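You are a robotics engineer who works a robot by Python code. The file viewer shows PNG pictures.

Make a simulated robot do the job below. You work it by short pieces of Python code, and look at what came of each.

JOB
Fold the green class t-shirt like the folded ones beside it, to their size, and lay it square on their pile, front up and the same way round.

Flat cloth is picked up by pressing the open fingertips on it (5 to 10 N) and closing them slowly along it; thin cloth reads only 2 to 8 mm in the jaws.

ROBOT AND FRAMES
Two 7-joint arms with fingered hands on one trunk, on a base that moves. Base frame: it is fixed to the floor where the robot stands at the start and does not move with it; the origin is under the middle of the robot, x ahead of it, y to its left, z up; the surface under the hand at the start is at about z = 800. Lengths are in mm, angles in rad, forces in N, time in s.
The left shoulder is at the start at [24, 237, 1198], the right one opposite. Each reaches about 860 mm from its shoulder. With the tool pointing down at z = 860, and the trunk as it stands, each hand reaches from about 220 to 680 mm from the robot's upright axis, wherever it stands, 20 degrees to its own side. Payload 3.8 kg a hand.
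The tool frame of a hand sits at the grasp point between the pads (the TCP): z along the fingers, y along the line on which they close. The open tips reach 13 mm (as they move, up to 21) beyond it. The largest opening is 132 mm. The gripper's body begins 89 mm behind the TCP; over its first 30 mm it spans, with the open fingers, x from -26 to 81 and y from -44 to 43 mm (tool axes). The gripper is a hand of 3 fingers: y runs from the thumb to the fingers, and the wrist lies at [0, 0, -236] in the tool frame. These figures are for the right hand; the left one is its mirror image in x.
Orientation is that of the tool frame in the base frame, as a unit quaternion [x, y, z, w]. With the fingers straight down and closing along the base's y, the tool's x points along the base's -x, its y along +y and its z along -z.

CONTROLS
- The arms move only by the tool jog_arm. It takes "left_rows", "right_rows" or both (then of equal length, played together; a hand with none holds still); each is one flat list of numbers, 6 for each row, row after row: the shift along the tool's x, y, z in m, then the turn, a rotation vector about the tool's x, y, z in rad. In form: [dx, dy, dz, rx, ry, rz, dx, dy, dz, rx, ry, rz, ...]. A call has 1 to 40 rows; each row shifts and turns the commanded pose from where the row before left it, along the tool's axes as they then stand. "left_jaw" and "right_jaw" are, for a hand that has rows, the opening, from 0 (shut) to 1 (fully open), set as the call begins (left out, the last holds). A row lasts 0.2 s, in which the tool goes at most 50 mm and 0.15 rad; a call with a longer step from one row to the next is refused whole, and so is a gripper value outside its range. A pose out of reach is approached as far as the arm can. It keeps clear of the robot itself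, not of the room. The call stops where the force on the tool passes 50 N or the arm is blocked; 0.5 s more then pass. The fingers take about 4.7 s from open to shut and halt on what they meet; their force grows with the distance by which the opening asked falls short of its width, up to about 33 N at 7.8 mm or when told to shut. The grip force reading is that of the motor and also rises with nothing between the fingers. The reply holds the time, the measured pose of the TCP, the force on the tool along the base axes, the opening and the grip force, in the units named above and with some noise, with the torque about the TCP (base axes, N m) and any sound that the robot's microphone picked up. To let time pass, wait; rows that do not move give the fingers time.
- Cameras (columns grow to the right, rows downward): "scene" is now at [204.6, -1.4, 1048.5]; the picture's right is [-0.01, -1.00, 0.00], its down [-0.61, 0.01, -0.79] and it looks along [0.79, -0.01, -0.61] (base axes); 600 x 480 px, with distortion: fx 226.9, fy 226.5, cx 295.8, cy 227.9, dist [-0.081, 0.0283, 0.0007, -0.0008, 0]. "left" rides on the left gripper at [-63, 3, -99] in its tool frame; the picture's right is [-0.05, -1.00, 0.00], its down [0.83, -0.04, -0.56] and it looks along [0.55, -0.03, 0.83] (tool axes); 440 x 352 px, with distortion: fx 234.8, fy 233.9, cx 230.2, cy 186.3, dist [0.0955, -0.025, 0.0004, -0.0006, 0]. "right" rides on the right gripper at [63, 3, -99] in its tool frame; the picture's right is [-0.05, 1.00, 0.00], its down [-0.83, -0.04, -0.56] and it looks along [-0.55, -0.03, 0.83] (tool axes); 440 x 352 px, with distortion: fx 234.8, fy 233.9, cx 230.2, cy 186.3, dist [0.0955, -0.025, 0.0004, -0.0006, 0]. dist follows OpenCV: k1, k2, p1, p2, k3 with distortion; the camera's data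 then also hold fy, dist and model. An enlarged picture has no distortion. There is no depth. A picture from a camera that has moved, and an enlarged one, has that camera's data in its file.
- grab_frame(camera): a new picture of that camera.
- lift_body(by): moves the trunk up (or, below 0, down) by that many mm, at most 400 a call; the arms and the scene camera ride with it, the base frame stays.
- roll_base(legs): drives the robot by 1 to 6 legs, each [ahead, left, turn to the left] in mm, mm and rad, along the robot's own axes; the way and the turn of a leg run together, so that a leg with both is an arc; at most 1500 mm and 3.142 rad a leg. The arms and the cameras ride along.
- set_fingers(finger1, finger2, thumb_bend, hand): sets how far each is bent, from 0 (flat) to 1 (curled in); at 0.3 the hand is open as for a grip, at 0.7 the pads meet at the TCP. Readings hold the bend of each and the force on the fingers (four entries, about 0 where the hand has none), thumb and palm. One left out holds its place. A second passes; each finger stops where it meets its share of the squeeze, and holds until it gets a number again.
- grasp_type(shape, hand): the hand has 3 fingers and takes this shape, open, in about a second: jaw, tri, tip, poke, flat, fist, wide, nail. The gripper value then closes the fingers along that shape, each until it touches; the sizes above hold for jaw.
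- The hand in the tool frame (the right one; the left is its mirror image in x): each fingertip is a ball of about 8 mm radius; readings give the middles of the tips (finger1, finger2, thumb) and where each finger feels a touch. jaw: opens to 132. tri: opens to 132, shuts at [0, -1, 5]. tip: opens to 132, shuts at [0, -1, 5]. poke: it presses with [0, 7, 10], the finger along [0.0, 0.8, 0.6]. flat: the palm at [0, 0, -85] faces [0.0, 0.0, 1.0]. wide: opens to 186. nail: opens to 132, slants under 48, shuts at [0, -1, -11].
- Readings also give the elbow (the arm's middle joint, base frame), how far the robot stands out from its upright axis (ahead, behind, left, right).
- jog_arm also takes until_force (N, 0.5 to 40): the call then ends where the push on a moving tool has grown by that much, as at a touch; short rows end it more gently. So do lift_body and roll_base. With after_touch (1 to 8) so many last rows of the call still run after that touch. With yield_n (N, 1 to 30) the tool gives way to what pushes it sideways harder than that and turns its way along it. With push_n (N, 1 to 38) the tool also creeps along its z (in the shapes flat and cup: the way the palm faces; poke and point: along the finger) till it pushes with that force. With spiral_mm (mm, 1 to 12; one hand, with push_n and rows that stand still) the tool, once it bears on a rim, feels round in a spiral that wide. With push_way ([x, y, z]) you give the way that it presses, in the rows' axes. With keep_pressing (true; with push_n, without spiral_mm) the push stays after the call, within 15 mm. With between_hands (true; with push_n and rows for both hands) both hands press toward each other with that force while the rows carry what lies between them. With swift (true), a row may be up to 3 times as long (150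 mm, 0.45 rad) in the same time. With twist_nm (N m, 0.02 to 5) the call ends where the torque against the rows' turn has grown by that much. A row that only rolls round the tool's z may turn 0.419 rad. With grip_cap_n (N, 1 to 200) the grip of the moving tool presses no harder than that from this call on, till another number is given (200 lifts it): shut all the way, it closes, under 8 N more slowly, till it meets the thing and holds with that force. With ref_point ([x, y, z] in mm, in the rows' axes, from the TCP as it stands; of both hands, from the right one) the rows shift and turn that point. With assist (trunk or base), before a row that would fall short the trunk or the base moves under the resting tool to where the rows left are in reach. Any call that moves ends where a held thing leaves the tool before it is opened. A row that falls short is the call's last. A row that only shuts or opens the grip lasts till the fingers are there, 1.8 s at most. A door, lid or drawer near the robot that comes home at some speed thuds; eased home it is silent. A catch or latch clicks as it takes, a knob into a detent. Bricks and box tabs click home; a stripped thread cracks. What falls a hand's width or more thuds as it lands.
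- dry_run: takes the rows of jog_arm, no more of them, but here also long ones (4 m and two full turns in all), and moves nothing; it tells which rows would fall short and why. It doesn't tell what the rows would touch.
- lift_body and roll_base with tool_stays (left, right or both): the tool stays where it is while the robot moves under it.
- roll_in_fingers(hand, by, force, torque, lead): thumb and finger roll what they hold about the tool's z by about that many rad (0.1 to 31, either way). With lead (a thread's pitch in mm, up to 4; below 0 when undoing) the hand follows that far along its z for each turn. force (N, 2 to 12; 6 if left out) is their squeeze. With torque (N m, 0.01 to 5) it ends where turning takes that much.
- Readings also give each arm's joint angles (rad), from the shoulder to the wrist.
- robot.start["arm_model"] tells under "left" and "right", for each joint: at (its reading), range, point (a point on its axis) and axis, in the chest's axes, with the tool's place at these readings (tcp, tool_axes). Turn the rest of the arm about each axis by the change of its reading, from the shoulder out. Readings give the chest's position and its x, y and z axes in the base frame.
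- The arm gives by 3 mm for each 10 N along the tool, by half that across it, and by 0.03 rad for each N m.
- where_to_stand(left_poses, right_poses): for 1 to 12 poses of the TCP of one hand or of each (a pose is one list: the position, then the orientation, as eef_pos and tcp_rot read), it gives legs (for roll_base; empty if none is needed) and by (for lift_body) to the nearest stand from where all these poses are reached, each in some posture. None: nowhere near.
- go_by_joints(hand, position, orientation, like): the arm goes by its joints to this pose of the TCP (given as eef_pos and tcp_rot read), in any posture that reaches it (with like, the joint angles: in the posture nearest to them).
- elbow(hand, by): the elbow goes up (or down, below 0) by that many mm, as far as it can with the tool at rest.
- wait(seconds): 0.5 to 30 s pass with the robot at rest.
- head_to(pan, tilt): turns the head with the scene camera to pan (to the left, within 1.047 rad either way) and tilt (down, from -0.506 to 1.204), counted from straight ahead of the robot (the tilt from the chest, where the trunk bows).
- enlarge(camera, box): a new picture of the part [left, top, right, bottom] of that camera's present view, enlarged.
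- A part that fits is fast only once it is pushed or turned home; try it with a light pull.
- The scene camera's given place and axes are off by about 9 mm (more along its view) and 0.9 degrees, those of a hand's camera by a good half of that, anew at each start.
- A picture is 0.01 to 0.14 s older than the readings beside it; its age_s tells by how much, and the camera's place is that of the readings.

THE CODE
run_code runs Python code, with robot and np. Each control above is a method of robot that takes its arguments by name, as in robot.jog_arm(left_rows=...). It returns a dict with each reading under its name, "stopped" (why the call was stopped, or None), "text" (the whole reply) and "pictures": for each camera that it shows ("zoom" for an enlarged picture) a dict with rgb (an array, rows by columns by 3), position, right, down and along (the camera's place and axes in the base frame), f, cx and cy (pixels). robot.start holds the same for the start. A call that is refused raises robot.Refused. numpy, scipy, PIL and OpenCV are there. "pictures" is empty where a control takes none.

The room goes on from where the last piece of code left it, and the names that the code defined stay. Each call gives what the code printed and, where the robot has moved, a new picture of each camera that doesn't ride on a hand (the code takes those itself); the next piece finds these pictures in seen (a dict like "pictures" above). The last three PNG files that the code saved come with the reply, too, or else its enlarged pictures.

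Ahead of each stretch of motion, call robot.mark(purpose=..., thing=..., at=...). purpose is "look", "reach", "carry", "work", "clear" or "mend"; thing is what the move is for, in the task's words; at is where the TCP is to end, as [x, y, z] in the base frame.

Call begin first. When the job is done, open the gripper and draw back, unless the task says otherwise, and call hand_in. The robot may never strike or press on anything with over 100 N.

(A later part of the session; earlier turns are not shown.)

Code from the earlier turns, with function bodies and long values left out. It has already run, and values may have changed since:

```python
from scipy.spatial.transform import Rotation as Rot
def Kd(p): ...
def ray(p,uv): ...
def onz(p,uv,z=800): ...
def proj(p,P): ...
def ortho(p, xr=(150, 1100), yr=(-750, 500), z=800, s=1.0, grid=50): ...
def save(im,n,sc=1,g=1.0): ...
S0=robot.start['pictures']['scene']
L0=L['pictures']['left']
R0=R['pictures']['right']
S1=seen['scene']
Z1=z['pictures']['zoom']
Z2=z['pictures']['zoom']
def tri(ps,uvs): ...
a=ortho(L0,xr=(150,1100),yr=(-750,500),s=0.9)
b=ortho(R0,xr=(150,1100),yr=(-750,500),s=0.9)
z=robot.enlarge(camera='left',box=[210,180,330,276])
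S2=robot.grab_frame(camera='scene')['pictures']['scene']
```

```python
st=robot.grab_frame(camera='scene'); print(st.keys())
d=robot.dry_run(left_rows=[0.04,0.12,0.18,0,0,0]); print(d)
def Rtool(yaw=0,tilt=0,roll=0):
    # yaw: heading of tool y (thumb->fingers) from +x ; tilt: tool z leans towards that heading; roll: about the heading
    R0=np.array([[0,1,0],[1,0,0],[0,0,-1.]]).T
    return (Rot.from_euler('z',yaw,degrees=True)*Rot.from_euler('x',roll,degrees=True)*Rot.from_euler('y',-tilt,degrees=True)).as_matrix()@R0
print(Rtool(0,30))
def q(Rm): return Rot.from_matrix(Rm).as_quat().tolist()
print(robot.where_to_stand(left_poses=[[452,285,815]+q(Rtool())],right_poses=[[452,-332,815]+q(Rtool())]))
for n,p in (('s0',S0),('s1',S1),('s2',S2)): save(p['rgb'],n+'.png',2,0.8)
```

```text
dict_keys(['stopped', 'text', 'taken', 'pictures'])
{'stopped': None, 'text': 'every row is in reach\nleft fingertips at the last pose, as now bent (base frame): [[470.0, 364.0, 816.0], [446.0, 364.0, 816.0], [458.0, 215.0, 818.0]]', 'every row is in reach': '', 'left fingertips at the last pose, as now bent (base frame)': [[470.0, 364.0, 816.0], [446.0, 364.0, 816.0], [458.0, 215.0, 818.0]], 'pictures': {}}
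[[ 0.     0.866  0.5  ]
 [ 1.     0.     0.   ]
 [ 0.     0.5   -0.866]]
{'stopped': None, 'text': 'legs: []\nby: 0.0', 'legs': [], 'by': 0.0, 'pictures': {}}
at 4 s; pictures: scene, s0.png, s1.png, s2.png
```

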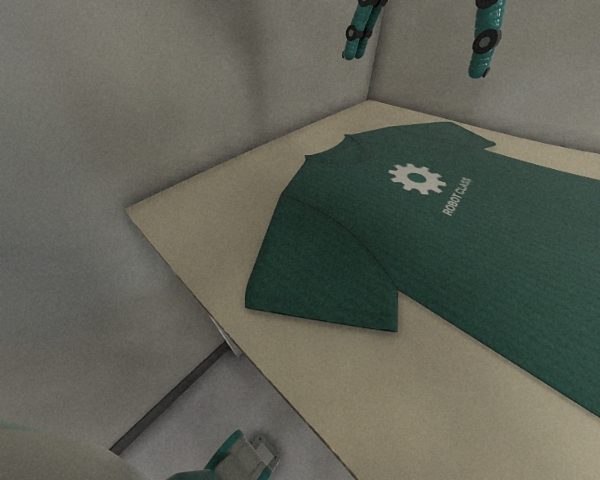

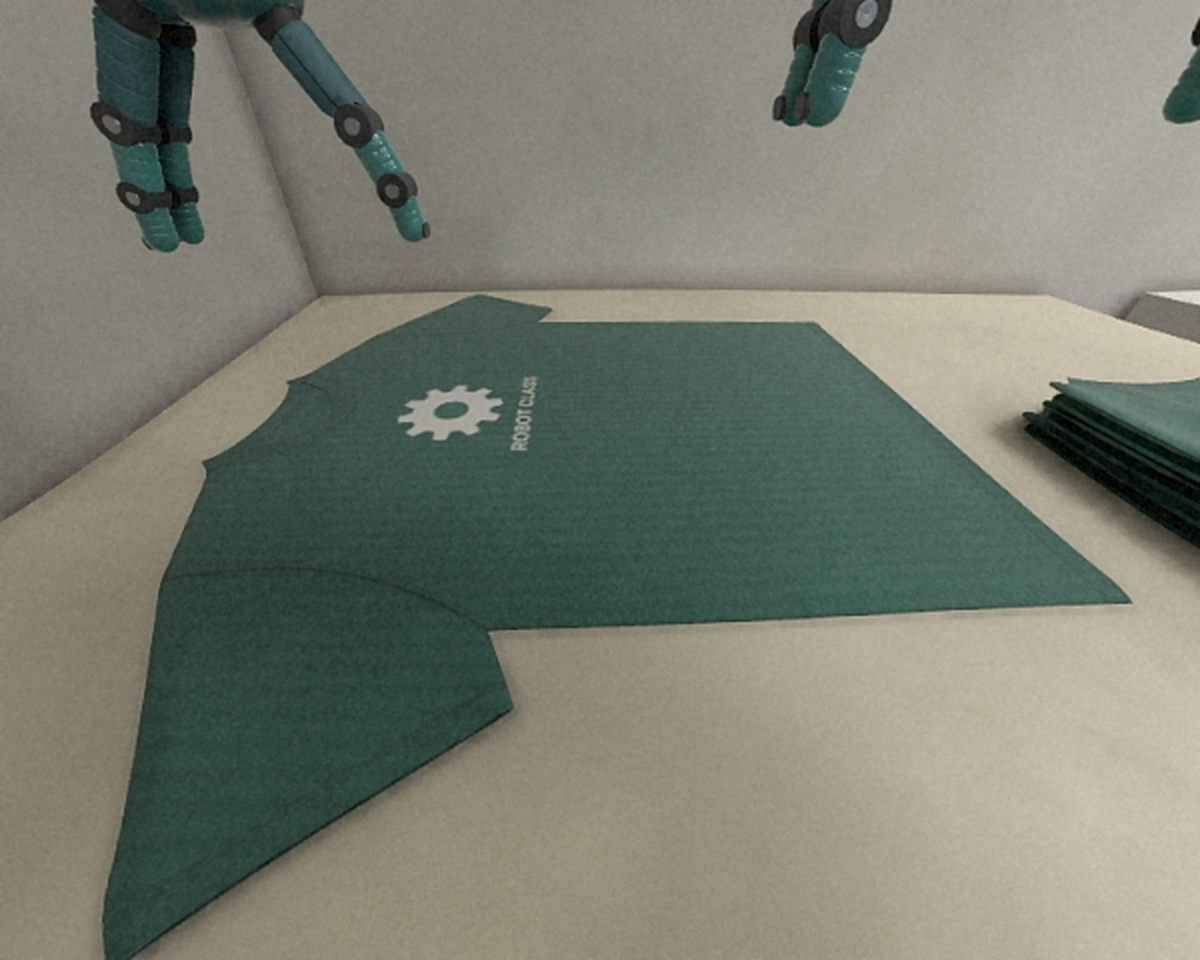

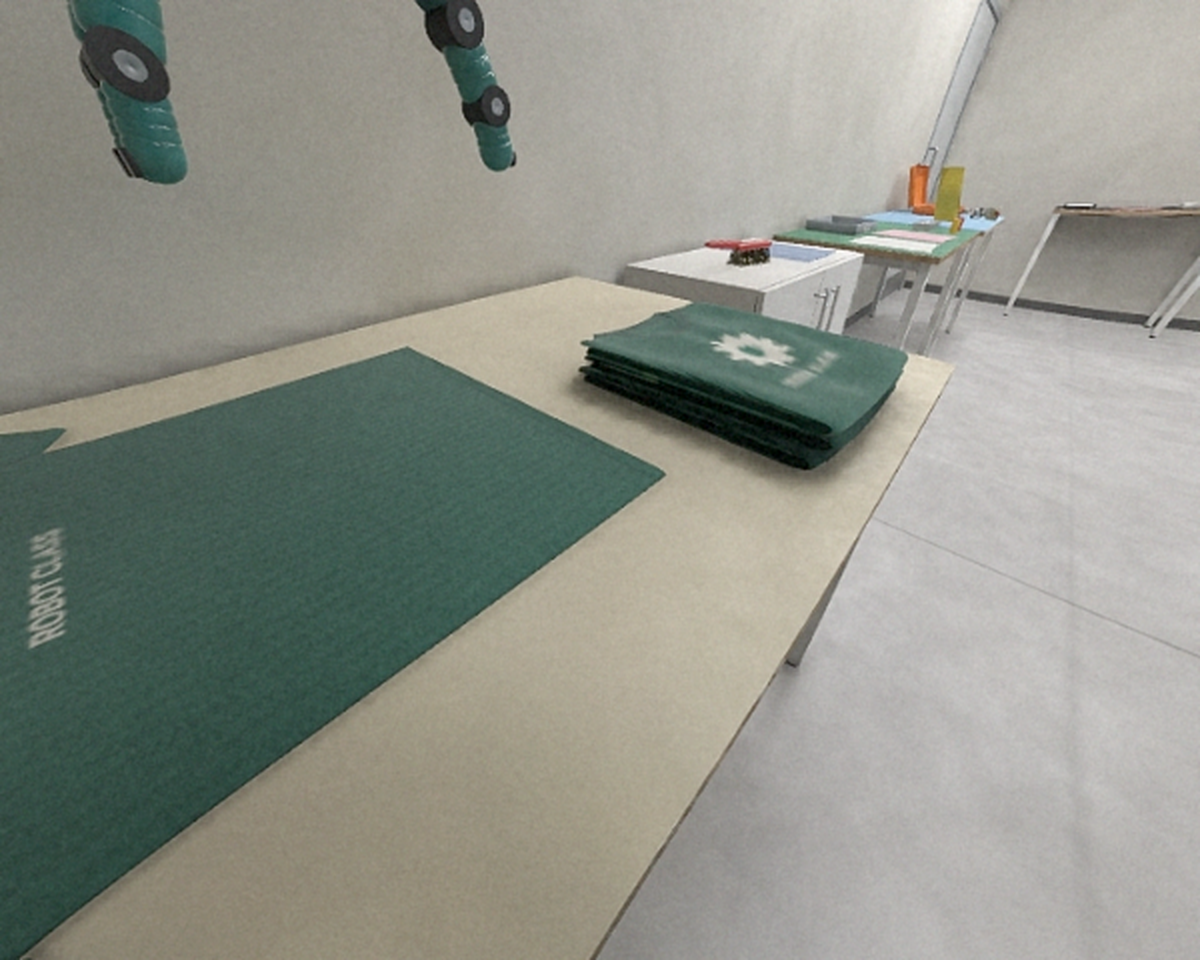

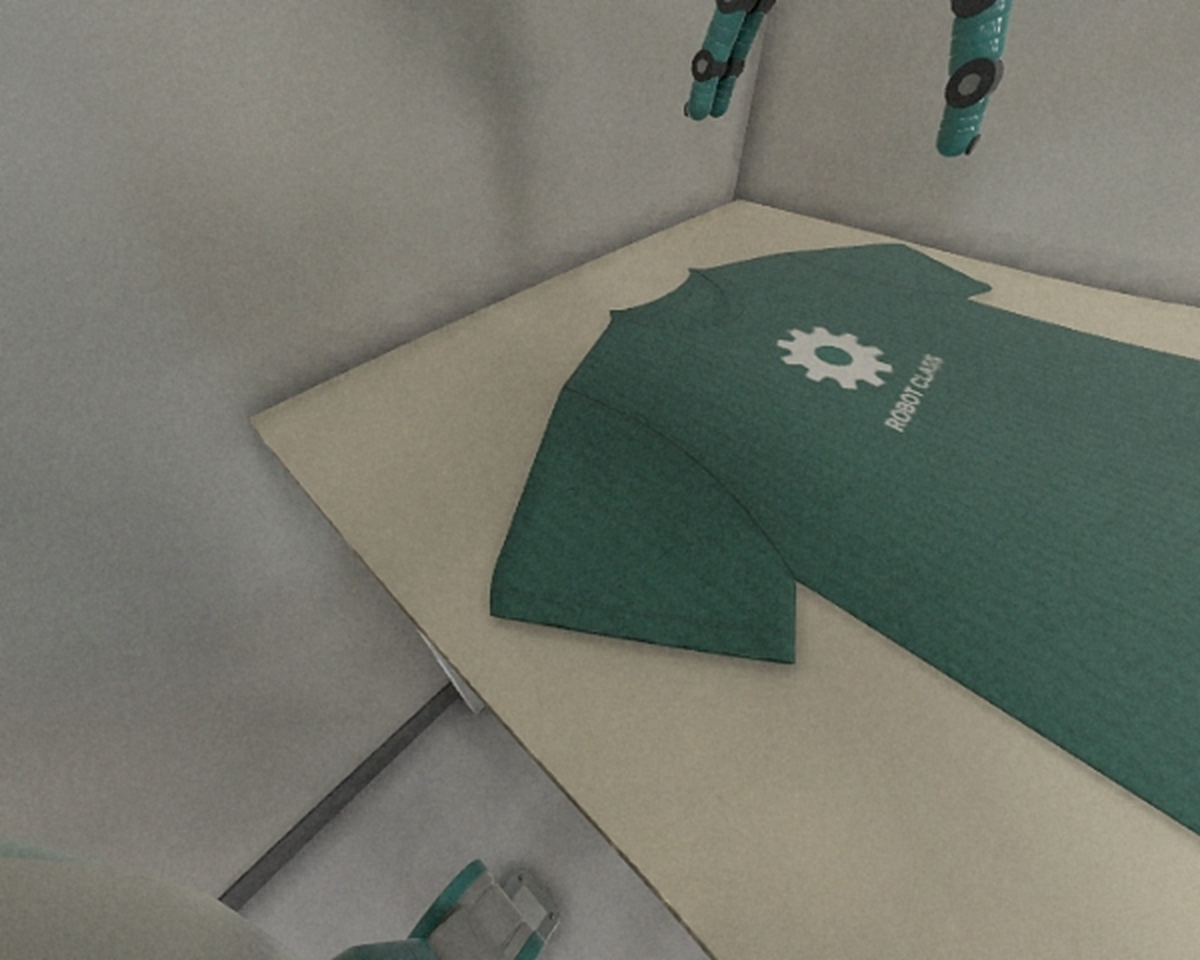

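```python
from scipy.optimize import least_squares
def tips(r,h):
    return np.array(r[h+'_eef_pos'])+Rot.from_quat(r[h+'_tcp_rot']).apply(np.array(r[h+'_fingertips']))
def h2(u,v,s=2): return np.array([(u+.5)/s-.5,(v+.5)/s-.5])
OBS=[]
def add(cam,p,d,s=2,sig=0.7):
    for k,v in d.items(): OBS.append((cam,p,k,h2(*v,s),sig))
add('scene',S0,dict(cn=(202,461),cf=(287,382),sft=(477,294),sfl=(551,307),af=(538,322),hf=(817,323),hn=(1132,602),an=(489,630),snl=(513,708),g=(451,411),Tfl=(319,296),Tfr=(1049,295)))
add('scene',S1,dict(sfl=(66,429),af=(46,453),hf=(407,347),hn=(665,475),Tfr=(579,277),Tnr=(954,363)))
add('scene',S2,dict(cn=(610,311),cf=(689,268),sft=(903,244),sfl=(991,288),af=(969,298),an=(796,580),snl=(795,663),snt=(491,615),g=(833,356),Tfl=(738,200),Tnl=(250,418)))
add('left',L0,dict(cn=(146,126),an=(612,400),snl=(626,448),snt=(459,512)))
add('right',R0,dict(hn=(139,75),an=(848,5),hf=(329,559),af=(679,545),sfl=(657,571),sft=(755,608)))
tl=tips(robot.start,'left'); tr=tips(robot.start,'right')
FIX=dict(l1=tl[0],l2=tl[1],lt=tl[2],r1=tr[0],r2=tr[1],rt=tr[2])
add('scene',S0,dict(lt=(411,228),l2=(165,238),l1=(192,231),r1=(821,107),r2=(793,111),rt=(1185,103)),sig=2.5)
add('scene',S1,dict(r1=(162,158),rt=(496,156)),sig=2.5)
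add('scene',S2,dict(lt=(953,142),l2=(701,109),l1=(720,106)),sig=2.5)
add('left',L0,dict(l1=(147,303),l2=(178,390),lt=(775,385)),sig=3)
add('right',R0,dict(r1=(800,292),r2=(760,372),rt=(163,372)),sig=3)
CAL={c:np.zeros(6) for c in ('scene','left','right')}
def corr(p,cam,c=None):
    c=CAL[cam] if c is None else c
    M=np.stack([p['right'],p['down'],p['along']],1)
    U,_,Vt=np.linalg.svd(M); M=U@Vt
    M2=M@Rot.from_rotvec(c[3:]).as_matrix()
    o=dict(p); o['position']=p['position']+M@c[:3]; o['right'],o['down'],o['along']=M2.T
    return o
def ba(ZT=800,zsig=4):
    names=sorted({o[2] for o in OBS}-set(FIX))
    x0=[np.zeros(18),[ZT]]
    for n in names:
        o=[o for o in OBS if o[2]==n][0]; x0.append(onz(o[1],o[3],850 if n[0]=='P' else 800)[0])
    x0=np.concatenate(x0)
    def f(x):
        C=dict(zip(('scene','left','right'),x[:18].reshape(3,6))); zt=x[18]; P=dict(zip(names,x[19:].reshape(-1,3))); P.update(FIX)
        r=[]
        for cam,p,k,uv,sig in OBS: r+=list((proj(corr(p,cam,C[cam]),P[k])[0]-uv)/sig)
        r+=list(C['scene']/np.array([5,5,7,.01,.01,.01]))+list(C['left']/np.array([4,4,4,.007,.007,.007]))+list(C['right']/np.array([4,4,4,.007,.007,.007]))
        for n in names:
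            if n[0]=='T': r.append((P[n][2]-zt)/0.5)
            elif n[0]!='P': r.append((P[n][2]-zt-3)/1.0)
        r.append((zt-ZT)/zsig)
        return np.array(r)
    s=least_squares(f,x0,loss='soft_l1',x_scale='jac')
    for c,v in zip(('scene','left','right'),s.x[:18].reshape(3,6)): CAL[c]=v; print(c,v[:3].round(1),np.degrees(v[3:]).round(2))
    print('zt',s.x[18],'cost',s.cost)
    P=dict(zip(names,s.x[19:].reshape(-1,3)))
    for n in names: print(n,P[n].round(1))
    res=f(s.x)[:2*len(OBS)].reshape(-1,2)
    print([(o[0],o[2],(r*o[4]).round(1).tolist()) for o,r in zip(OBS,res) if np.abs(r).max()>1.5])
    return P
P=ba()
```

```text
scene [ 5.5  7.1 -6.1] [0.64 0.21 0.06]
left [-2.3 -3.4  3.6] [-0.02 -0.73 -0.09]
right [-1.7 -3.1  1.3] [-1.28 -0.24  0.9 ]
zt 800.9663445709813 cost 33.31788546878213
Tfl [998.4 462.  801. ]
Tfr [1016.3 -898.3  801. ]
Tnl [181.5 445.4 801. ]
Tnr [ 204.4 -915.5  801. ]
af [842.4  57.9 804. ]
an [346.3  51.8 803. ]
cf [666.7 343.7 804. ]
cn [516.8 345.2 802.9]
g [594.3 130.2 804. ]
hf [ 846.3 -356.9  804.1]
hn [ 352.6 -360.1  804.3]
sfl [896.1  42.6 804.1]
sft [974.5 174.  804.3]
snl [300.   31.4 804.5]
snt [213.6 164.  804.1]
[('scene', 'sfl', [0.6, 1.4]), ('scene', 'hf', [-1.1, -0.4]), ('scene', 'sft', [-1.1, -0.3]), ('scene', 'r1', [-1.8, 4.5]), ('scene', 'rt', [5.4, 0.4]), ('scene', 'r1', [-0.7, 7.8]), ('scene', 'lt', [5.2, -6.1]), ('right', 'rt', [5.1, -0.5])]
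at 4 s; pictures: none, as the robot has not moved
```

```python
print('wall foot',onz(corr(S2,'scene'),[h2(455,702),h2(235,912)],0).round(0))
ST=dict(robot.start)
def upd(r,show=True):
    for k,v in r.items():
        if k not in('pictures','text'): ST[k]=v
    if show:
        print('t',r.get('time_s'),'stopped',r.get('stopped'),'base',r.get('robot x, y, heading'),'out',r.get('stands out'))
        for h in ('left','right'):
            if h+'_eef_pos' in r:
                Rm=Rot.from_quat(r[h+'_tcp_rot']).as_matrix()
                print(' ',h,r[h+'_eef_pos'],'y',Rm[:,1].round(2),'z',Rm[:,2].round(2),'F',r[h+'_contact_force'],'w',r[h+'_width'],'g',r[h+'_gripper_force'],'elb',r[h+'_elbow'])
                print('     j',r[h+'_joint angles'],'tips',r[h+'_fingertips'],'ff',r[h+'_finger forces'])
        extra=[l for l in r['text'].split('\n') if not l.startswith(('left_','right_','time_s','trunk travel','robot x','stands out','chest','head pan'))]
        if extra: print('  >>',extra)
    return r
def pose(h): return np.array(ST[h+'_eef_pos'],float),Rot.from_quat(ST[h+'_tcp_rot']).as_matrix()
def torows(p0,R0,poses):
    rows=[]
    for p,Rm in poses:
        rows+=list(R0.T@(np.array(p)-p0)/1000)+list(Rot.from_matrix(R0.T@Rm).as_rotvec())
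        p0,R0=np.array(p,float),Rm
    return [float(v) for v in rows]
def ease(n):
    t=np.arange(1,n+1)/n
    return 0.5*t+0.5*(0.5-0.5*np.cos(np.pi*t))
def line(p0,R0,p1,R1,n):
    rv=Rot.from_matrix(R0.T@R1).as_rotvec()
    return [(p0+(np.array(p1)-p0)*s,R0@Rot.from_rotvec(rv*s).as_matrix()) for s in ease(n)]
def cam(c):
    return corr(robot.grab_frame(camera=c)['pictures'][c],c)
robot.mark(purpose='reach',thing='green class t-shirt',at=[496,171,1002])
upd(robot.roll_base(legs=[[-55,-150,0]],tool_stays='left'))
upd(robot.head_to(pan=0.0,tilt=0.7))
```

```text
wall foot [[ 186.  460.    0.]
 [-253.  457.    0.]]
t 7.6 stopped None base [-55.0, -146.1, -0.006] out [640.0, 280.0, 510.0, 500.0]
  left [496.9, 173.0, 1002.4] y [ 0.  1. -0.] z [ 0.01 -0.   -1.  ] F [-0.1, -0.1, -0.1] w 131.9 g 0.1 elb [219.9, 291.8, 1227.0]
     j [1.52, 1.098, -1.234, 1.278, -1.485, 1.592, -1.066] tips [[-12.1, 74.6, 4.9], [12.5, 74.1, 5.3], [-0.4, -74.8, 3.7]] ff [0.0, 0.0, 0.1, 0.0, 0.1, 0.1]
  right [352.7, -315.1, 1055.9] y [-0.01  1.   -0.01] z [-0.01 -0.01 -1.  ] F [0.0, 0.0, -0.1] w 131.9 g 0.1 elb [226.8, -579.0, 1240.1]
     j [1.562, 1.073, -1.051, 1.934, 1.759, -1.735, -0.354] tips [[12.5, 74.3, 4.6], [-12.4, 73.9, 4.7], [0.0, -74.7, 3.7]] ff [0.0, 0.0, 0.0, 0.0, 0.0, 0.0]
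t 9.1 stopped None base [-55.0, -146.2, -0.006] out [640.0, 280.0, 510.0, 500.0]
  left [497.0, 173.0, 1002.2] y [ 0.  1. -0.] z [ 0.01 -0.   -1.  ] F [-0.1, -0.1, 0.0] w 131.9 g 0.0 elb [219.9, 291.8, 1227.0]
     j [1.52, 1.098, -1.234, 1.278, -1.485, 1.592, -1.066] tips [[-12.1, 74.6, 4.9], [12.5, 74.1, 5.3], [-0.4, -74.8, 3.7]] ff [0.0, 0.1, 0.0, 0.0, 0.0, 0.0]
  right [352.8, -315.0, 1055.8] y [-0.01  1.   -0.01] z [-0.01 -0.01 -1.  ] F [0.1, -0.1, -0.1] w 131.9 g 0.1 elb [226.8, -579.0, 1240.1]
     j [1.562, 1.073, -1.051, 1.934, 1.759, -1.735, -0.354] tips [[12.5, 74.3, 4.6], [-12.4, 73.9, 4.7], [0.0, -74.7, 3.7]] ff [0.0, 0.0, 0.0, 0.1, 0.0, 0.0]
at 9 s; pictures: scene
```

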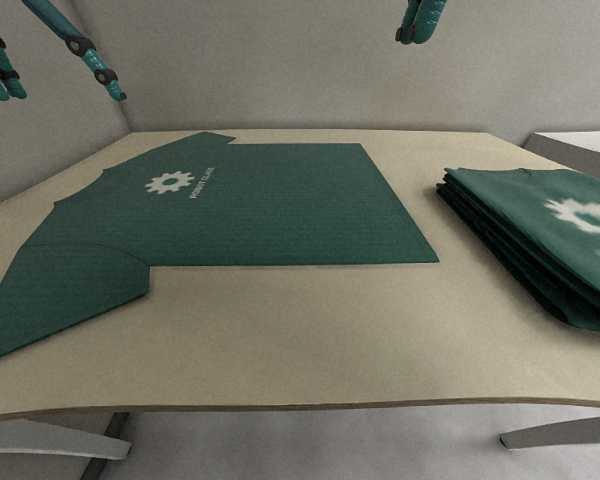

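```python
S3=seen['scene']; save(S3['rgb'],'s3.png',2,0.8)
z=robot.enlarge(camera='scene',box=[420,130,600,274]); Z4=z['pictures']['zoom']; save(Z4['rgb'],'z4.png',2,0.7)
R1=robot.grab_frame(camera='right')['pictures']['right']; save(R1['rgb'],'r1.png',2,0.8)
print(onz(corr(S3,'scene'),[(500,440),(600,440),(130,452),(0,445)],0).round(0), Z4['rgb'].shape)
```

```text
[[  245.  -867.     0.]
 [  268. -1195.     0.]
 [  218.   401.     0.]
 [  259.   836.     0.]] (479, 600, 3)
at 9 s; pictures: s3.png, z4.png, r1.png
```

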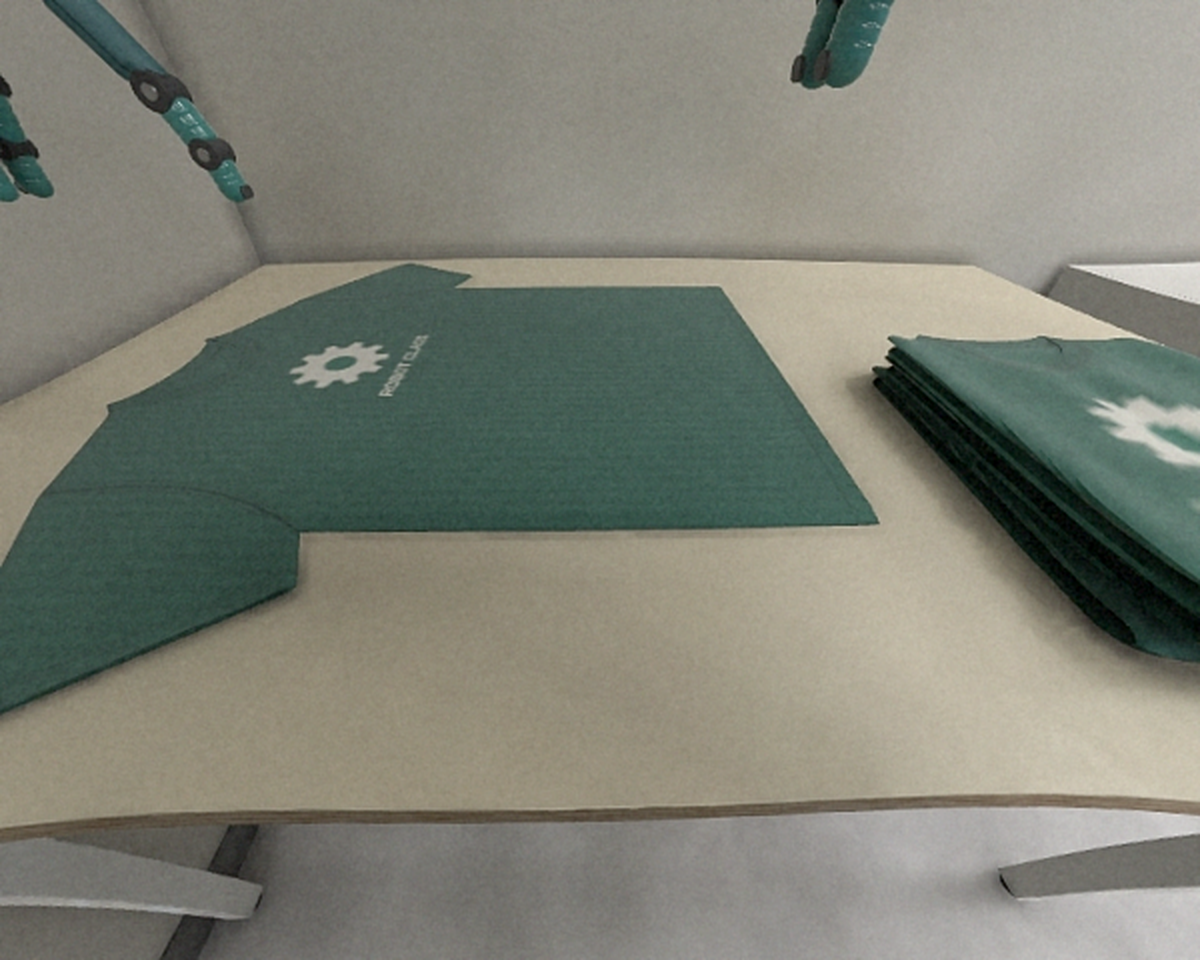

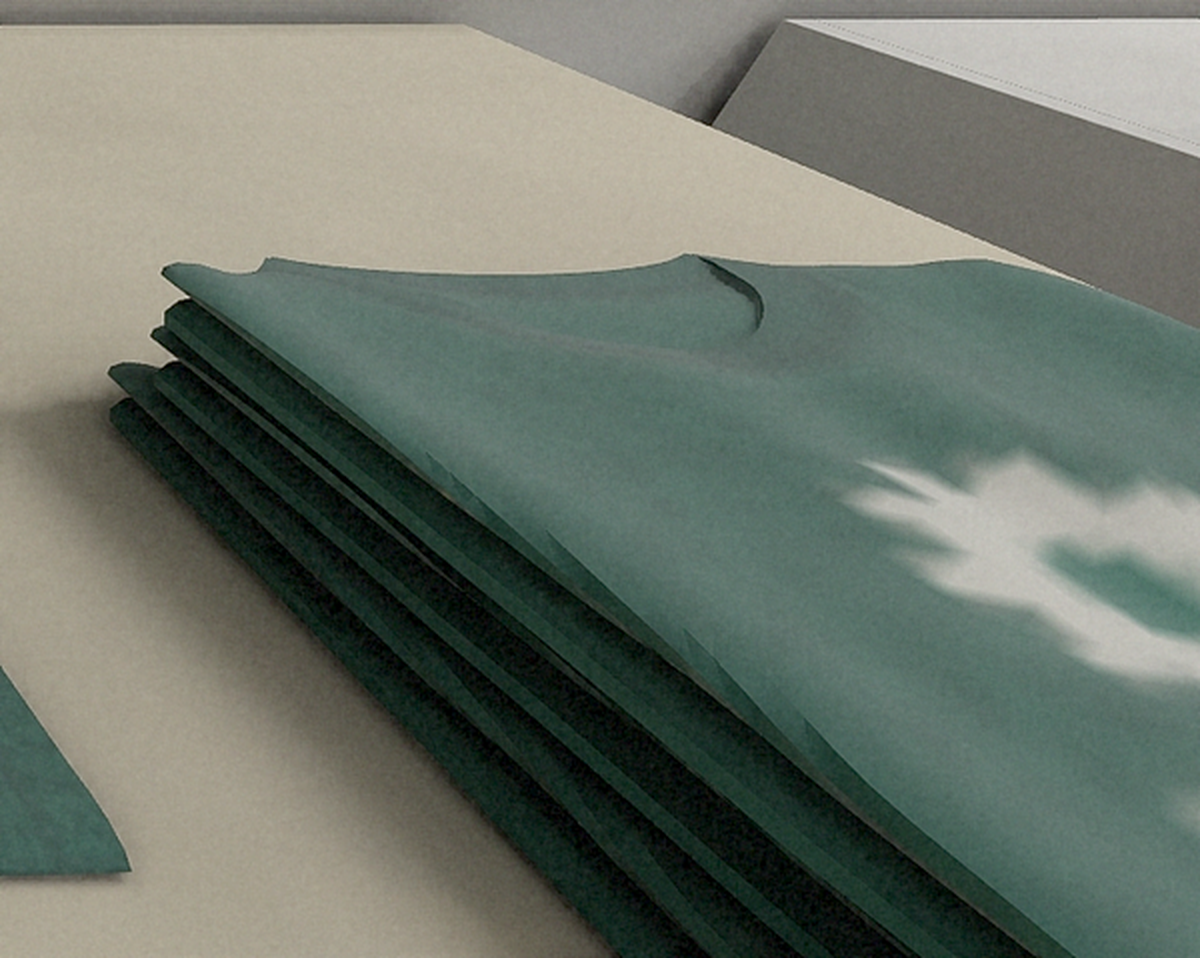

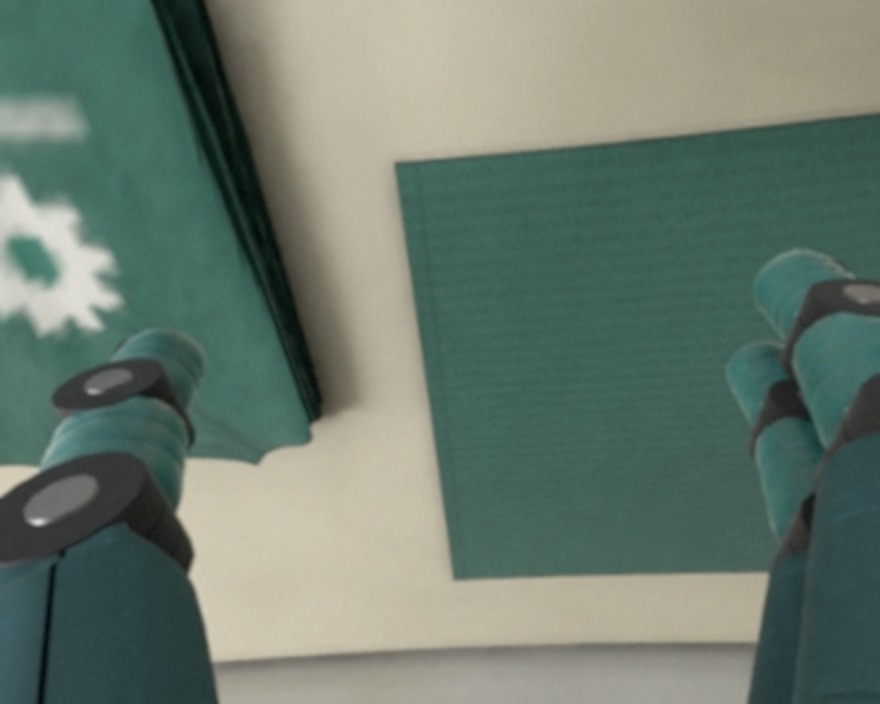

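```python
add('scene',S3,dict(cn=(107,406),cf=(206,340),sft=(411,264),sfl=(472,275),af=(456,288),hf=(721,287),hn=(878,523),an=(299,532),snl=(297,587),g=(341,363),Tfl=(262,265),Tfr=(976,266)))
add('scene',Z4,dict(Pa=(162,270),Pc1=(268,258),Pc2=(693,254),hn=(131,871),Tfr=(464,24)),sig=1.5)
add('scene',Z2,dict(Pa=(102,312),Pc1=(160,270),Pc2=(447,168)),s=1.6,sig=2.5)
add('scene',Z1,dict(Pg=(465,297),hn=(267,586),Tfr=(62,129)),s=1.6,sig=2)
add('scene',Z4,dict(Pg=(1135,590)),sig=4)
add('right',R1,dict(hn=(396,162),hf=(453,579),Pa=(311,440),Pc1=(257,464),Pg=(33,260)),sig=1)
add('scene',S0,dict(Pa=(1050,385),Pc1=(1068,377)))
P=ba()
def both(pl,pr,**kw):
    a={}
    if pl is not None: a['left_rows']=torows(*pose('left'),pl)
    if pr is not None: a['right_rows']=torows(*pose('right'),pr)
    if kw.pop('dry',False): 
        t=robot.dry_run(**a)['text']; print(t); return t
    return upd(robot.jog_arm(**a,**kw))
pl=line(*pose('left'),[453,278,905],Rtool(),14); pr=line(*pose('right'),[459,-330,945],Rtool(),14)
t=both(pl,pr,dry=True)
if t.startswith('every row'):
    robot.mark(purpose='reach',thing='green class t-shirt',at=[453,278,905])
    both(pl,pr,left_jaw=0.45,right_jaw=0.45)
    L2=robot.grab_frame(camera='left')['pictures']['left']; R2=robot.grab_frame(camera='right')['pictures']['right']
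    save(L2['rgb'],'l.png',2,0.8); save(R2['rgb'],'r.png',2,0.8)
```

```text
scene [ 5.4  7.  -6.1] [0.6  0.24 0.06]
left [-2.3 -3.3  3.8] [ 0.06 -0.74 -0.09]
right [-1.5 -2.4  1.3] [-1.24 -0.3   0.82]
zt 800.1960410017508 cost 41.70539901805455
Pa [ 558.2 -456.2  853.5]
Pc1 [ 595.1 -517.   841.6]
Pc2 [ 607.2 -674.8  837.3]
Pg [ 394.1 -592.5  851.8]
Tfl [1000.   463.5  800.2]
Tfr [1016.6 -899.4  800.2]
Tnl [181.6 446.3 800.2]
Tnr [ 204.1 -917.1  800.2]
af [843.4  57.7 803.2]
an [346.5  52.  802.6]
cf [667.9 344.  803.1]
cn [517.  345.7 801.9]
g [595.8 130.4 803.3]
hf [ 847.9 -357.8  803.3]
hn [ 353.  -361.9  803.2]
sfl [898.   42.5 803.4]
sft [975.4 173.1 803.5]
snl [300.3  31.3 803.7]
snt [213.7 164.3 803.4]
[('scene', 'sfl', [0.5, 1.2]), ('scene', 'hf', [-1.2, -0.4]), ('right', 'sfl', [0.2, 1.1]), ('scene', 'r1', [-1.7, 4.4]), ('scene', 'rt', [5.5, 0.4]), ('scene', 'r1', [-0.9, 7.7]), ('scene', 'lt', [5.2, -6.2]), ('right', 'r1', [-2.1, -5.0]), ('right', 'rt', [4.8, -1.9])]
every row is in reach
left fingertips at the last pose, as now bent (base frame): [[527.0, 266.0, 900.0], [527.0, 290.0, 900.0], [378.0, 278.0, 901.0]]
right fingertips at the last pose, as now bent (base frame): [[533.0, -317.0, 940.0], [533.0, -341.0, 940.0], [384.0, -330.0, 941.0]]
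t 12.4 stopped None base [-55.0, -146.2, -0.006] out [580.0, 280.0, 560.0, 470.0]
  left [453.3, 277.6, 905.2] y [1. 0. 0.] z [ 0.  0. -1.] F [0.0, -0.1, 0.0] w 59.1 g 0.1 elb [166.0, 347.0, 1190.2]
     j [1.248, 1.276, -1.21, 1.351, -1.527, 1.401, -2.8] tips [[-12.1, 36.7, 4.8], [12.6, 36.6, 3.8], [0.1, -38.6, 4.5]] ff [0.0, 0.0, 0.1, 0.0, 0.1, 0.0]
  right [459.5, -330.4, 945.4] y [ 1.  0. -0.] z [ 0. -0. -1.] F [-0.2, 0.3, 0.1] w 59.1 g 0.1 elb [252.0, -545.0, 1185.9]
     j [1.45, 0.902, -1.196, 1.51, 1.541, -1.56, 0.901] tips [[12.0, 36.6, 5.4], [-11.6, 36.5, 5.3], [-0.2, -39.7, 4.2]] ff [0.0, 0.0, 0.0, 0.0, 0.0, 0.1]
  >> ["left joints allow a turn about the tool's z of: [0.175, -5.76]", "right joints allow a turn about the tool's z of: [2.094, -3.84]"]
at 12 s; pictures: scene, l.png, r.png
```

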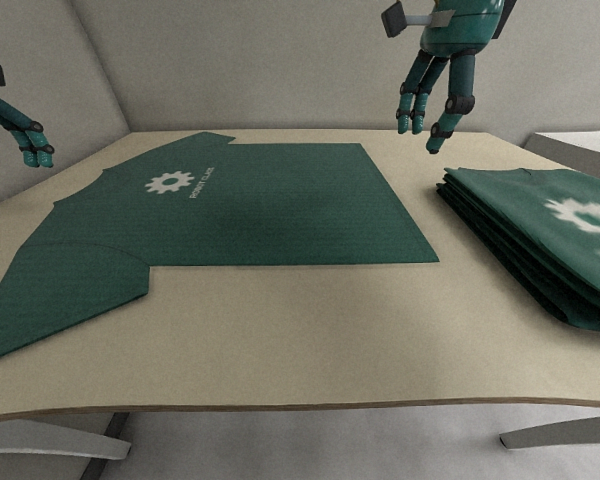

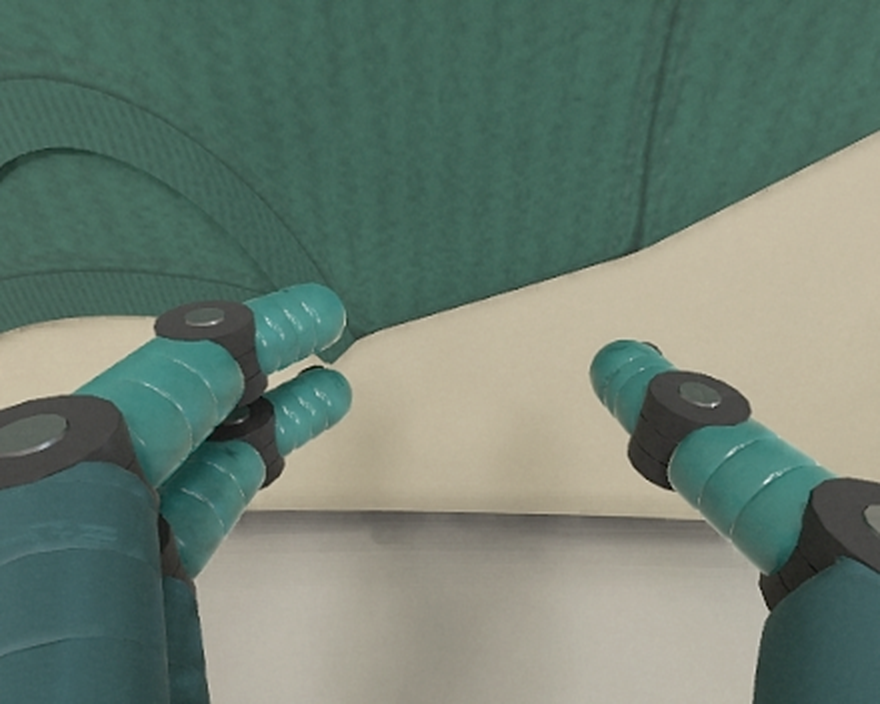

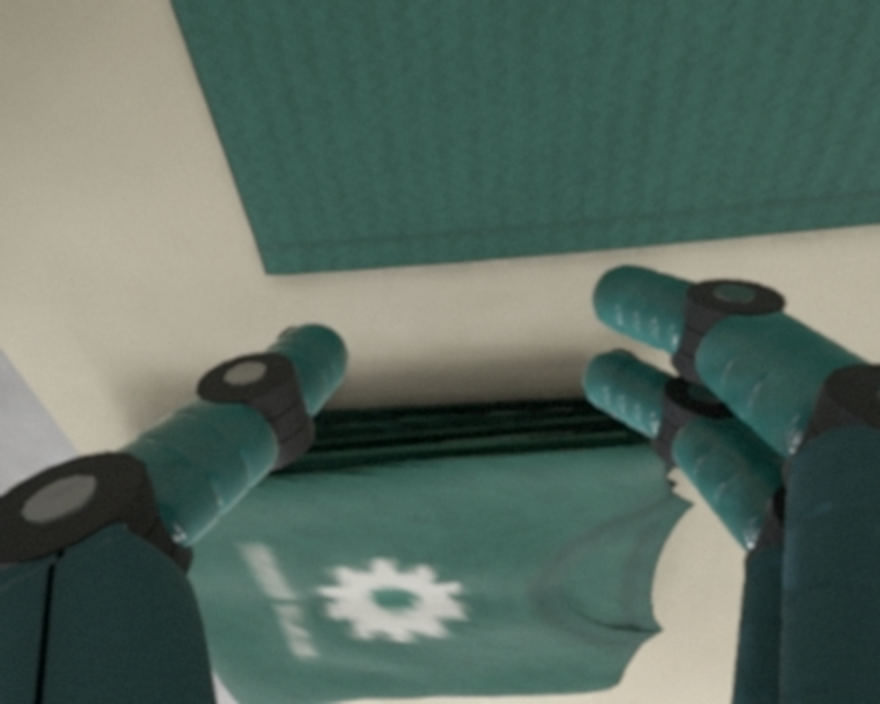

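```python
add('right',R2,dict(hn=(266,273),Pc1=(692,503),Pc2=(661,629),Pg=(394,598)),sig=1)
add('left',L2,dict(cn=(331,363)),sig=1.5)
P=ba()
a=ortho(corr(R2,'right'),xr=(200,680),yr=(-820,-300),z=845,s=1.5)
b=ortho(corr(Z1,'scene'),xr=(200,680),yr=(-820,-300),z=847,s=1.5)
save(np.hstack([a,b]),'o1.png',1,0.7)
save(ortho(corr(L2,'left'),xr=(330,620),yr=(180,470),z=803,s=2.5),'o2.png',1,0.7)
print(onz(corr(R2,'right'),[h2(618,686),h2(560,692),h2(400,697),h2(260,702)],842).round(0))
print(onz(corr(R2,'right'),[h2(290,474),h2(450,459),h2(640,445)],850).round(0))
print(onz(corr(R2,'right'),[h2(330,410),h2(450,404),h2(580,400)],805).round(0))
print(onz(corr(R2,'right'),[h2(266,273),h2(450,262),h2(600,250),h2(870,226),h2(172,3)],803).round(0))
print(onz(corr(L2,'left'),[h2(331,363),h2(356,339),h2(500,292),h2(640,251),h2(870,134)],803).round(0))
```

```text
scene [ 5.3  7.  -6.2] [0.59 0.32 0.11]
left [-2.  -3.1  3.8] [ 0.06 -0.68  0.03]
right [-1.3 -2.4  1.3] [-1.14 -0.36  0.85]
zt 800.5957044214035 cost 45.534650106793364
Pa [ 557.  -456.3  853.8]
Pc1 [ 591.9 -515.5  842.7]
Pc2 [ 597.1 -664.9  841.7]
Pg [ 393.1 -592.2  852.6]
Tfl [999.1 461.1 800.6]
Tfr [1014.2 -899.8  800.6]
Tnl [182.1 445.3 800.6]
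Tnr [ 202.6 -915.8  800.6]
af [841.6  56.4 803.7]
an [346.2  51.5 803.1]
cf [667.6 342.6 803.4]
cn [517.2 344.4 802.2]
g [595.5 129.5 803.6]
hf [ 845.6 -358.   803.7]
hn [ 352.3 -361.8  803.5]
sfl [896.7  41.2 803.8]
sft [972.8 171.1 804. ]
snl [300.2  30.9 804.1]
snt [213.8 163.9 803.8]
[('scene', 'sfl', [0.6, 1.2]), ('scene', 'hf', [-1.2, -0.4]), ('right', 'sfl', [0.2, 1.4]), ('scene', 'r1', [-2.1, 4.4]), ('scene', 'rt', [4.2, 0.6]), ('scene', 'r1', [-1.4, 7.7]), ('scene', 'lt', [4.6, -6.2]), ('right', 'r1', [-2.1, -4.8]), ('right', 'rt', [4.8, -1.5]), ('scene', 'sft', [-1.2, -0.1]), ('scene', 'hn', [-2.3, -0.5]), ('left', 'cn', [2.4, 1.6])]
[[ 574. -764.  842.]
 [ 522. -775.  842.]
 [ 372. -775.  842.]
 [ 242. -769.  842.]]
[[ 350. -466.  850.]
 [ 444. -461.  850.]
 [ 549. -456.  850.]]
[[ 365. -456.  805.]
 [ 443. -456.  805.]
 [ 526. -458.  805.]]
[[ 352. -362.  803.]
 [ 450. -361.  803.]
 [ 529. -360.  803.]
 [ 657. -359.  803.]
 [ 352. -253.  803.]]
[[519. 342. 803.]
 [506. 328. 803.]
 [439. 300. 803.]
 [382. 279. 803.]
 [315. 234. 803.]]
at 12 s; pictures: o1.png, o2.png
```

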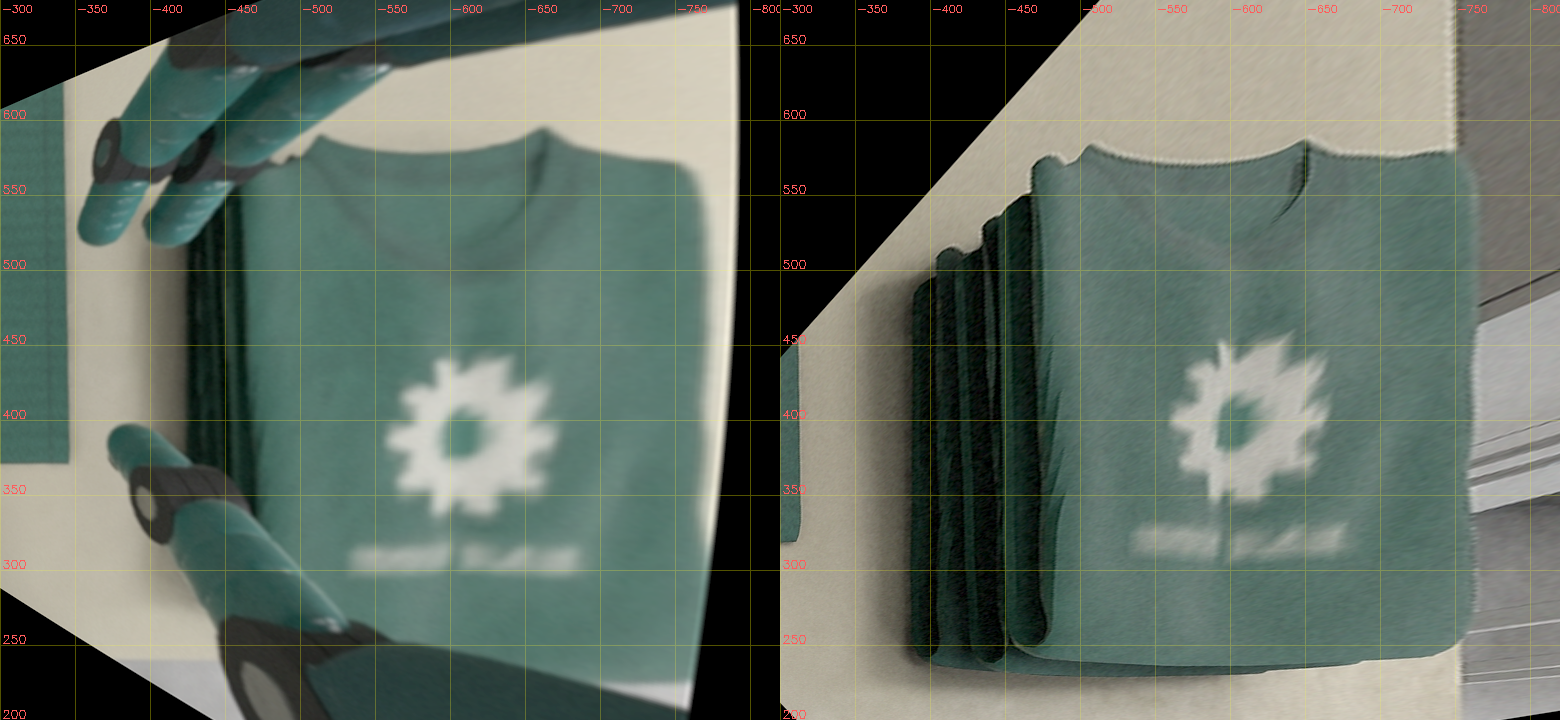

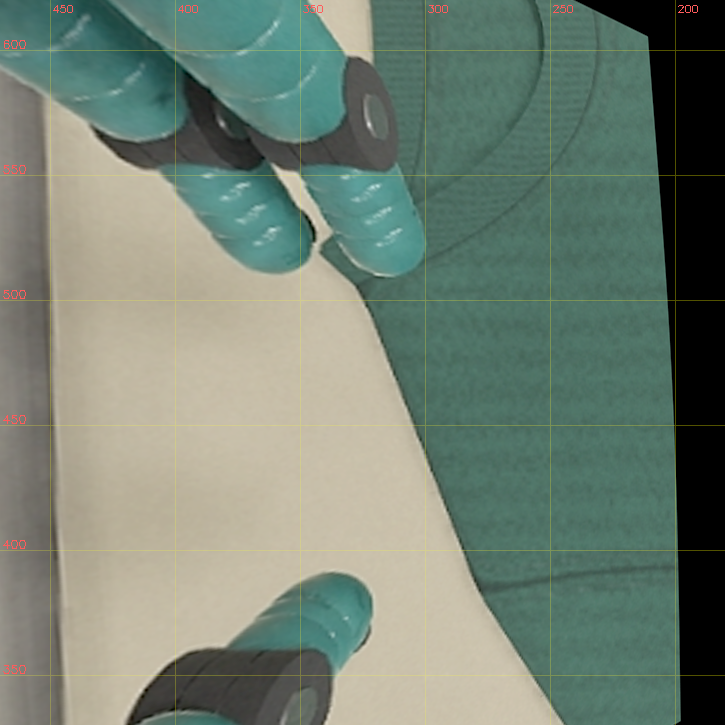

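```python
AM=robot.start['arm_model']
def chest(): return np.array(ST['chest position'],float),np.array(ST['chest axes'],float).T
def fk(h,j,ch=None):
    m=AM[h]; Rm=np.eye(3); t=np.zeros(3); pts=[]
    for i in range(7):
        a=np.array(m['axis'][i]); a/=np.linalg.norm(a); p=np.array(m['point'][i])
        pts.append(Rm@p+t)
        Ri=Rot.from_rotvec(a*(j[i]-m['at'][i])).as_matrix()
        t=Rm@(p-Ri@p)+t; Rm=Rm@Ri
    c,C=chest() if ch is None else ch
    return C@(Rm@np.array(m['tcp'])+t)+c, C@Rm@np.array(m['tool_axes']).T, np.array(pts)@C.T+c
for h in('left','right'):
    p,Rm,pts=fk(h,ST[h+'_joint angles']); print(p,pts[3],ST[h+'_eef_pos'],ST[h+'_elbow'])
def ik(h,p,Rm,j0,ch=None,w=3):
    rg=np.array(AM[h]['range']); j0=np.clip(j0,rg[:,0]+0.031,rg[:,1]-0.031)
    def f(j):
        a,B,_=fk(h,j,ch); return np.r_[a-p,200*Rot.from_matrix(Rm.T@B).as_rotvec(),w*(j-j0)]
    s=least_squares(f,j0,bounds=(rg[:,0]+0.03,rg[:,1]-0.03))
    return s.x,np.linalg.norm(s.fun[:6])
def sim(h,poses,ch=None,j=None,every=1):
    j=np.array(ST[h+'_joint angles']) if j is None else j
    for i,(p,Rm) in enumerate(poses):
        j,e=ik(h,np.array(p,float),Rm,j,ch)
        if i%every==0 or i==len(poses)-1: print(h[0],np.round(p),'err %.1f'%e,j.round(2),'elb',fk(h,j,ch)[2][3].round(0))
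    return j
for T in (20,45):
    way=[(452,812,0,0),(470,950,0,T*.4),(440,1100,-20,T*.8),(400,1320,-45,T),(520,1210,-45,T),(640,1090,-45,T),(520,1020,-45,T),(340,840,-45,min(T,30))]
    pl=[([x,272+dy,z],Rtool(0,t)) for x,z,dy,t in way]; pr=[([x+5,-333+dy,z],Rtool(0,t)) for x,z,dy,t in way]
    print('tilt',T); both(pl,pr,dry=True); sim('left',pl); sim('right',pr)
```

```text
[453.419 277.594 905.204] [ 165.696  347.022 1189.704] [453.3, 277.6, 905.2] [166.0, 347.0, 1190.2]
[ 459.944 -330.066  945.541] [ 252.451 -545.295 1186.012] [459.5, -330.4, 945.4] [252.0, -545.0, 1185.9]
tilt 20
left hand would fall short: row 6 (row 6: joint 7 at its end (1 is at the shoulder); short by 22.0 mm and 0.0 rad; another posture of the arm reaches the last pose; with assist the robot looks for a place from which the rows are in reach)
left fingertips at the last pose, as now bent (base frame): [[376.0, 215.0, 848.0], [376.0, 239.0, 848.0], [304.0, 228.0, 823.0]]
right fingertips at the last pose, as now bent (base frame): [[381.0, -365.0, 848.0], [381.0, -389.0, 848.0], [309.0, -376.0, 823.0]]
l [452 272 812] err 0.0 [ 1.13  1.16 -1.25  1.26 -1.59  1.24 -2.81] elb [ 176.  335. 1145.]
l [470 272 950] err 0.0 [ 1.28  1.35 -1.16  1.46 -1.55  1.35 -2.75] elb [ 151.  357. 1209.]
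l [ 440  252 1100] err 0.0 [ 1.45  1.54 -1.03  1.69 -1.48  1.51 -2.63] elb [ 108.  373. 1267.]
l [ 400  227 1320] err 0.1 [ 1.96  1.44 -0.97  1.44 -1.41  1.98 -2.63] elb [ 125.  335. 1342.]
l [ 520  227 1210] err 0.0 [ 1.76  1.26 -1.07  1.23 -1.55  1.69 -2.76] elb [ 183.  310. 1301.]
l [ 640  227 1090] err 9.5 [ 1.7   0.93 -1.27  0.7  -1.58  1.37 -2.97] elb [ 254.  234. 1257.]
l [ 520  227 1020] err 0.1 [ 1.5   1.34 -1.29  1.52 -1.58  1.24 -2.61] elb [ 164.  343. 1246.]
l [340 227 840] err 0.1 [ 1.05  1.61 -1.42  2.15 -2.12  0.84 -2.09] elb [  68.  397. 1217.]
r [ 457 -333  812] err 0.0 [ 1.27  0.8  -1.29  1.41  1.39 -1.35  0.87] elb [ 248. -535. 1119.]
r [ 475 -333  950] err 0.0 [ 1.44  0.95 -1.19  1.6   1.44 -1.48  0.96] elb [ 245. -558. 1189.]
r [ 445 -353 1100] err 0.0 [ 1.62  1.15 -1.06  1.81  1.56 -1.63  1.03] elb [ 213. -592. 1260.]
r [ 405 -378 1320] err 0.0 [ 2.03  1.18 -0.97  1.53  1.76 -1.98  0.89] elb [ 184. -570. 1361.]
r [ 525 -378 1210] err 0.0 [ 1.85  1.03 -1.09  1.32  1.56 -1.71  0.71] elb [ 230. -547. 1310.]
r [ 645 -378 1090] err 0.2 [ 1.74  0.69 -1.19  0.7   1.45 -1.44  0.37] elb [ 282. -459. 1254.]
r [ 525 -378 1020] err 0.1 [ 1.52  1.07 -1.18  1.6   1.39 -1.39  0.87] elb [ 227. -582. 1225.]
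r [ 345 -378  840] err 0.1 [ 1.06  1.22 -1.28  2.24  0.87 -1.25  1.39] elb [ 158. -646. 1141.]
tilt 45
every row is in reach
left fingertips at the last pose, as now bent (base frame): [[374.0, 215.0, 854.0], [374.0, 239.0, 854.0], [308.0, 228.0, 817.0]]
right fingertips at the last pose, as now bent (base frame): [[379.0, -365.0, 854.0], [379.0, -389.0, 854.0], [312.0, -376.0, 817.0]]
l [452 272 812] err 0.0 [ 1.13  1.16 -1.25  1.26 -1.59  1.24 -2.81] elb [ 176.  335. 1145.]
l [470 272 950] err 0.0 [ 1.19  1.46 -1.13  1.64 -1.65  1.15 -2.64] elb [ 119.  376. 1214.]
l [ 440  252 1100] err 0.0 [ 1.29  1.77 -0.99  2.01 -1.66  1.08 -2.46] elb [  38.  394. 1278.]
l [ 400  227 1320] err 0.1 [ 1.69  1.74 -0.76  1.88 -1.49  1.53 -2.5 ] elb [  45.  382. 1313.]
l [ 520  227 1210] err 0.0 [ 1.49  1.53 -0.91  1.74 -1.74  1.25 -2.51] elb [ 110.  370. 1275.]
l [ 640  227 1090] err 0.0 [ 1.4   1.2  -1.03  1.33 -1.91  1.   -2.63] elb [ 193.  323. 1216.]
l [ 520  227 1020] err 0.1 [ 1.13  1.52 -1.03  1.9  -2.1   0.88 -2.24] elb [ 101.  385. 1218.]
l [340 227 840] err 0.1 [ 0.73  1.64 -1.17  2.24 -2.46  0.79 -1.89] elb [  40.  406. 1201.]
r [ 457 -333  812] err 0.0 [ 1.27  0.8  -1.29  1.41  1.39 -1.35  0.87] elb [ 248. -535. 1119.]
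r [ 475 -333  950] err 0.0 [ 1.39  1.01 -1.18  1.79  1.26 -1.39  1.09] elb [ 231. -578. 1184.]
r [ 445 -353 1100] err 0.0 [ 1.52  1.26 -1.02  2.14  1.23 -1.48  1.24] elb [ 185. -623. 1250.]
r [ 405 -378 1320] err 0.0 [ 1.88  1.36 -0.81  1.98  1.51 -1.74  1.06] elb [ 151. -619. 1333.]
r [ 525 -378 1210] err 0.0 [ 1.66  1.23 -0.97  1.83  1.22 -1.45  0.98] elb [ 193. -607. 1278.]
r [ 645 -378 1090] err 0.0 [ 1.52  0.98 -1.1   1.41  1.04 -1.14  0.85] elb [ 244. -559. 1216.]
r [ 525 -378 1020] err 0.1 [ 1.3   1.19 -1.09  1.99  0.84 -1.22  1.21] elb [ 189. -625. 1191.]
r [ 345 -378  840] err 0.1 [ 0.94  1.22 -1.25  2.34  0.58 -1.28  1.49] elb [ 139. -654. 1120.]
at 12 s; pictures: scene
```

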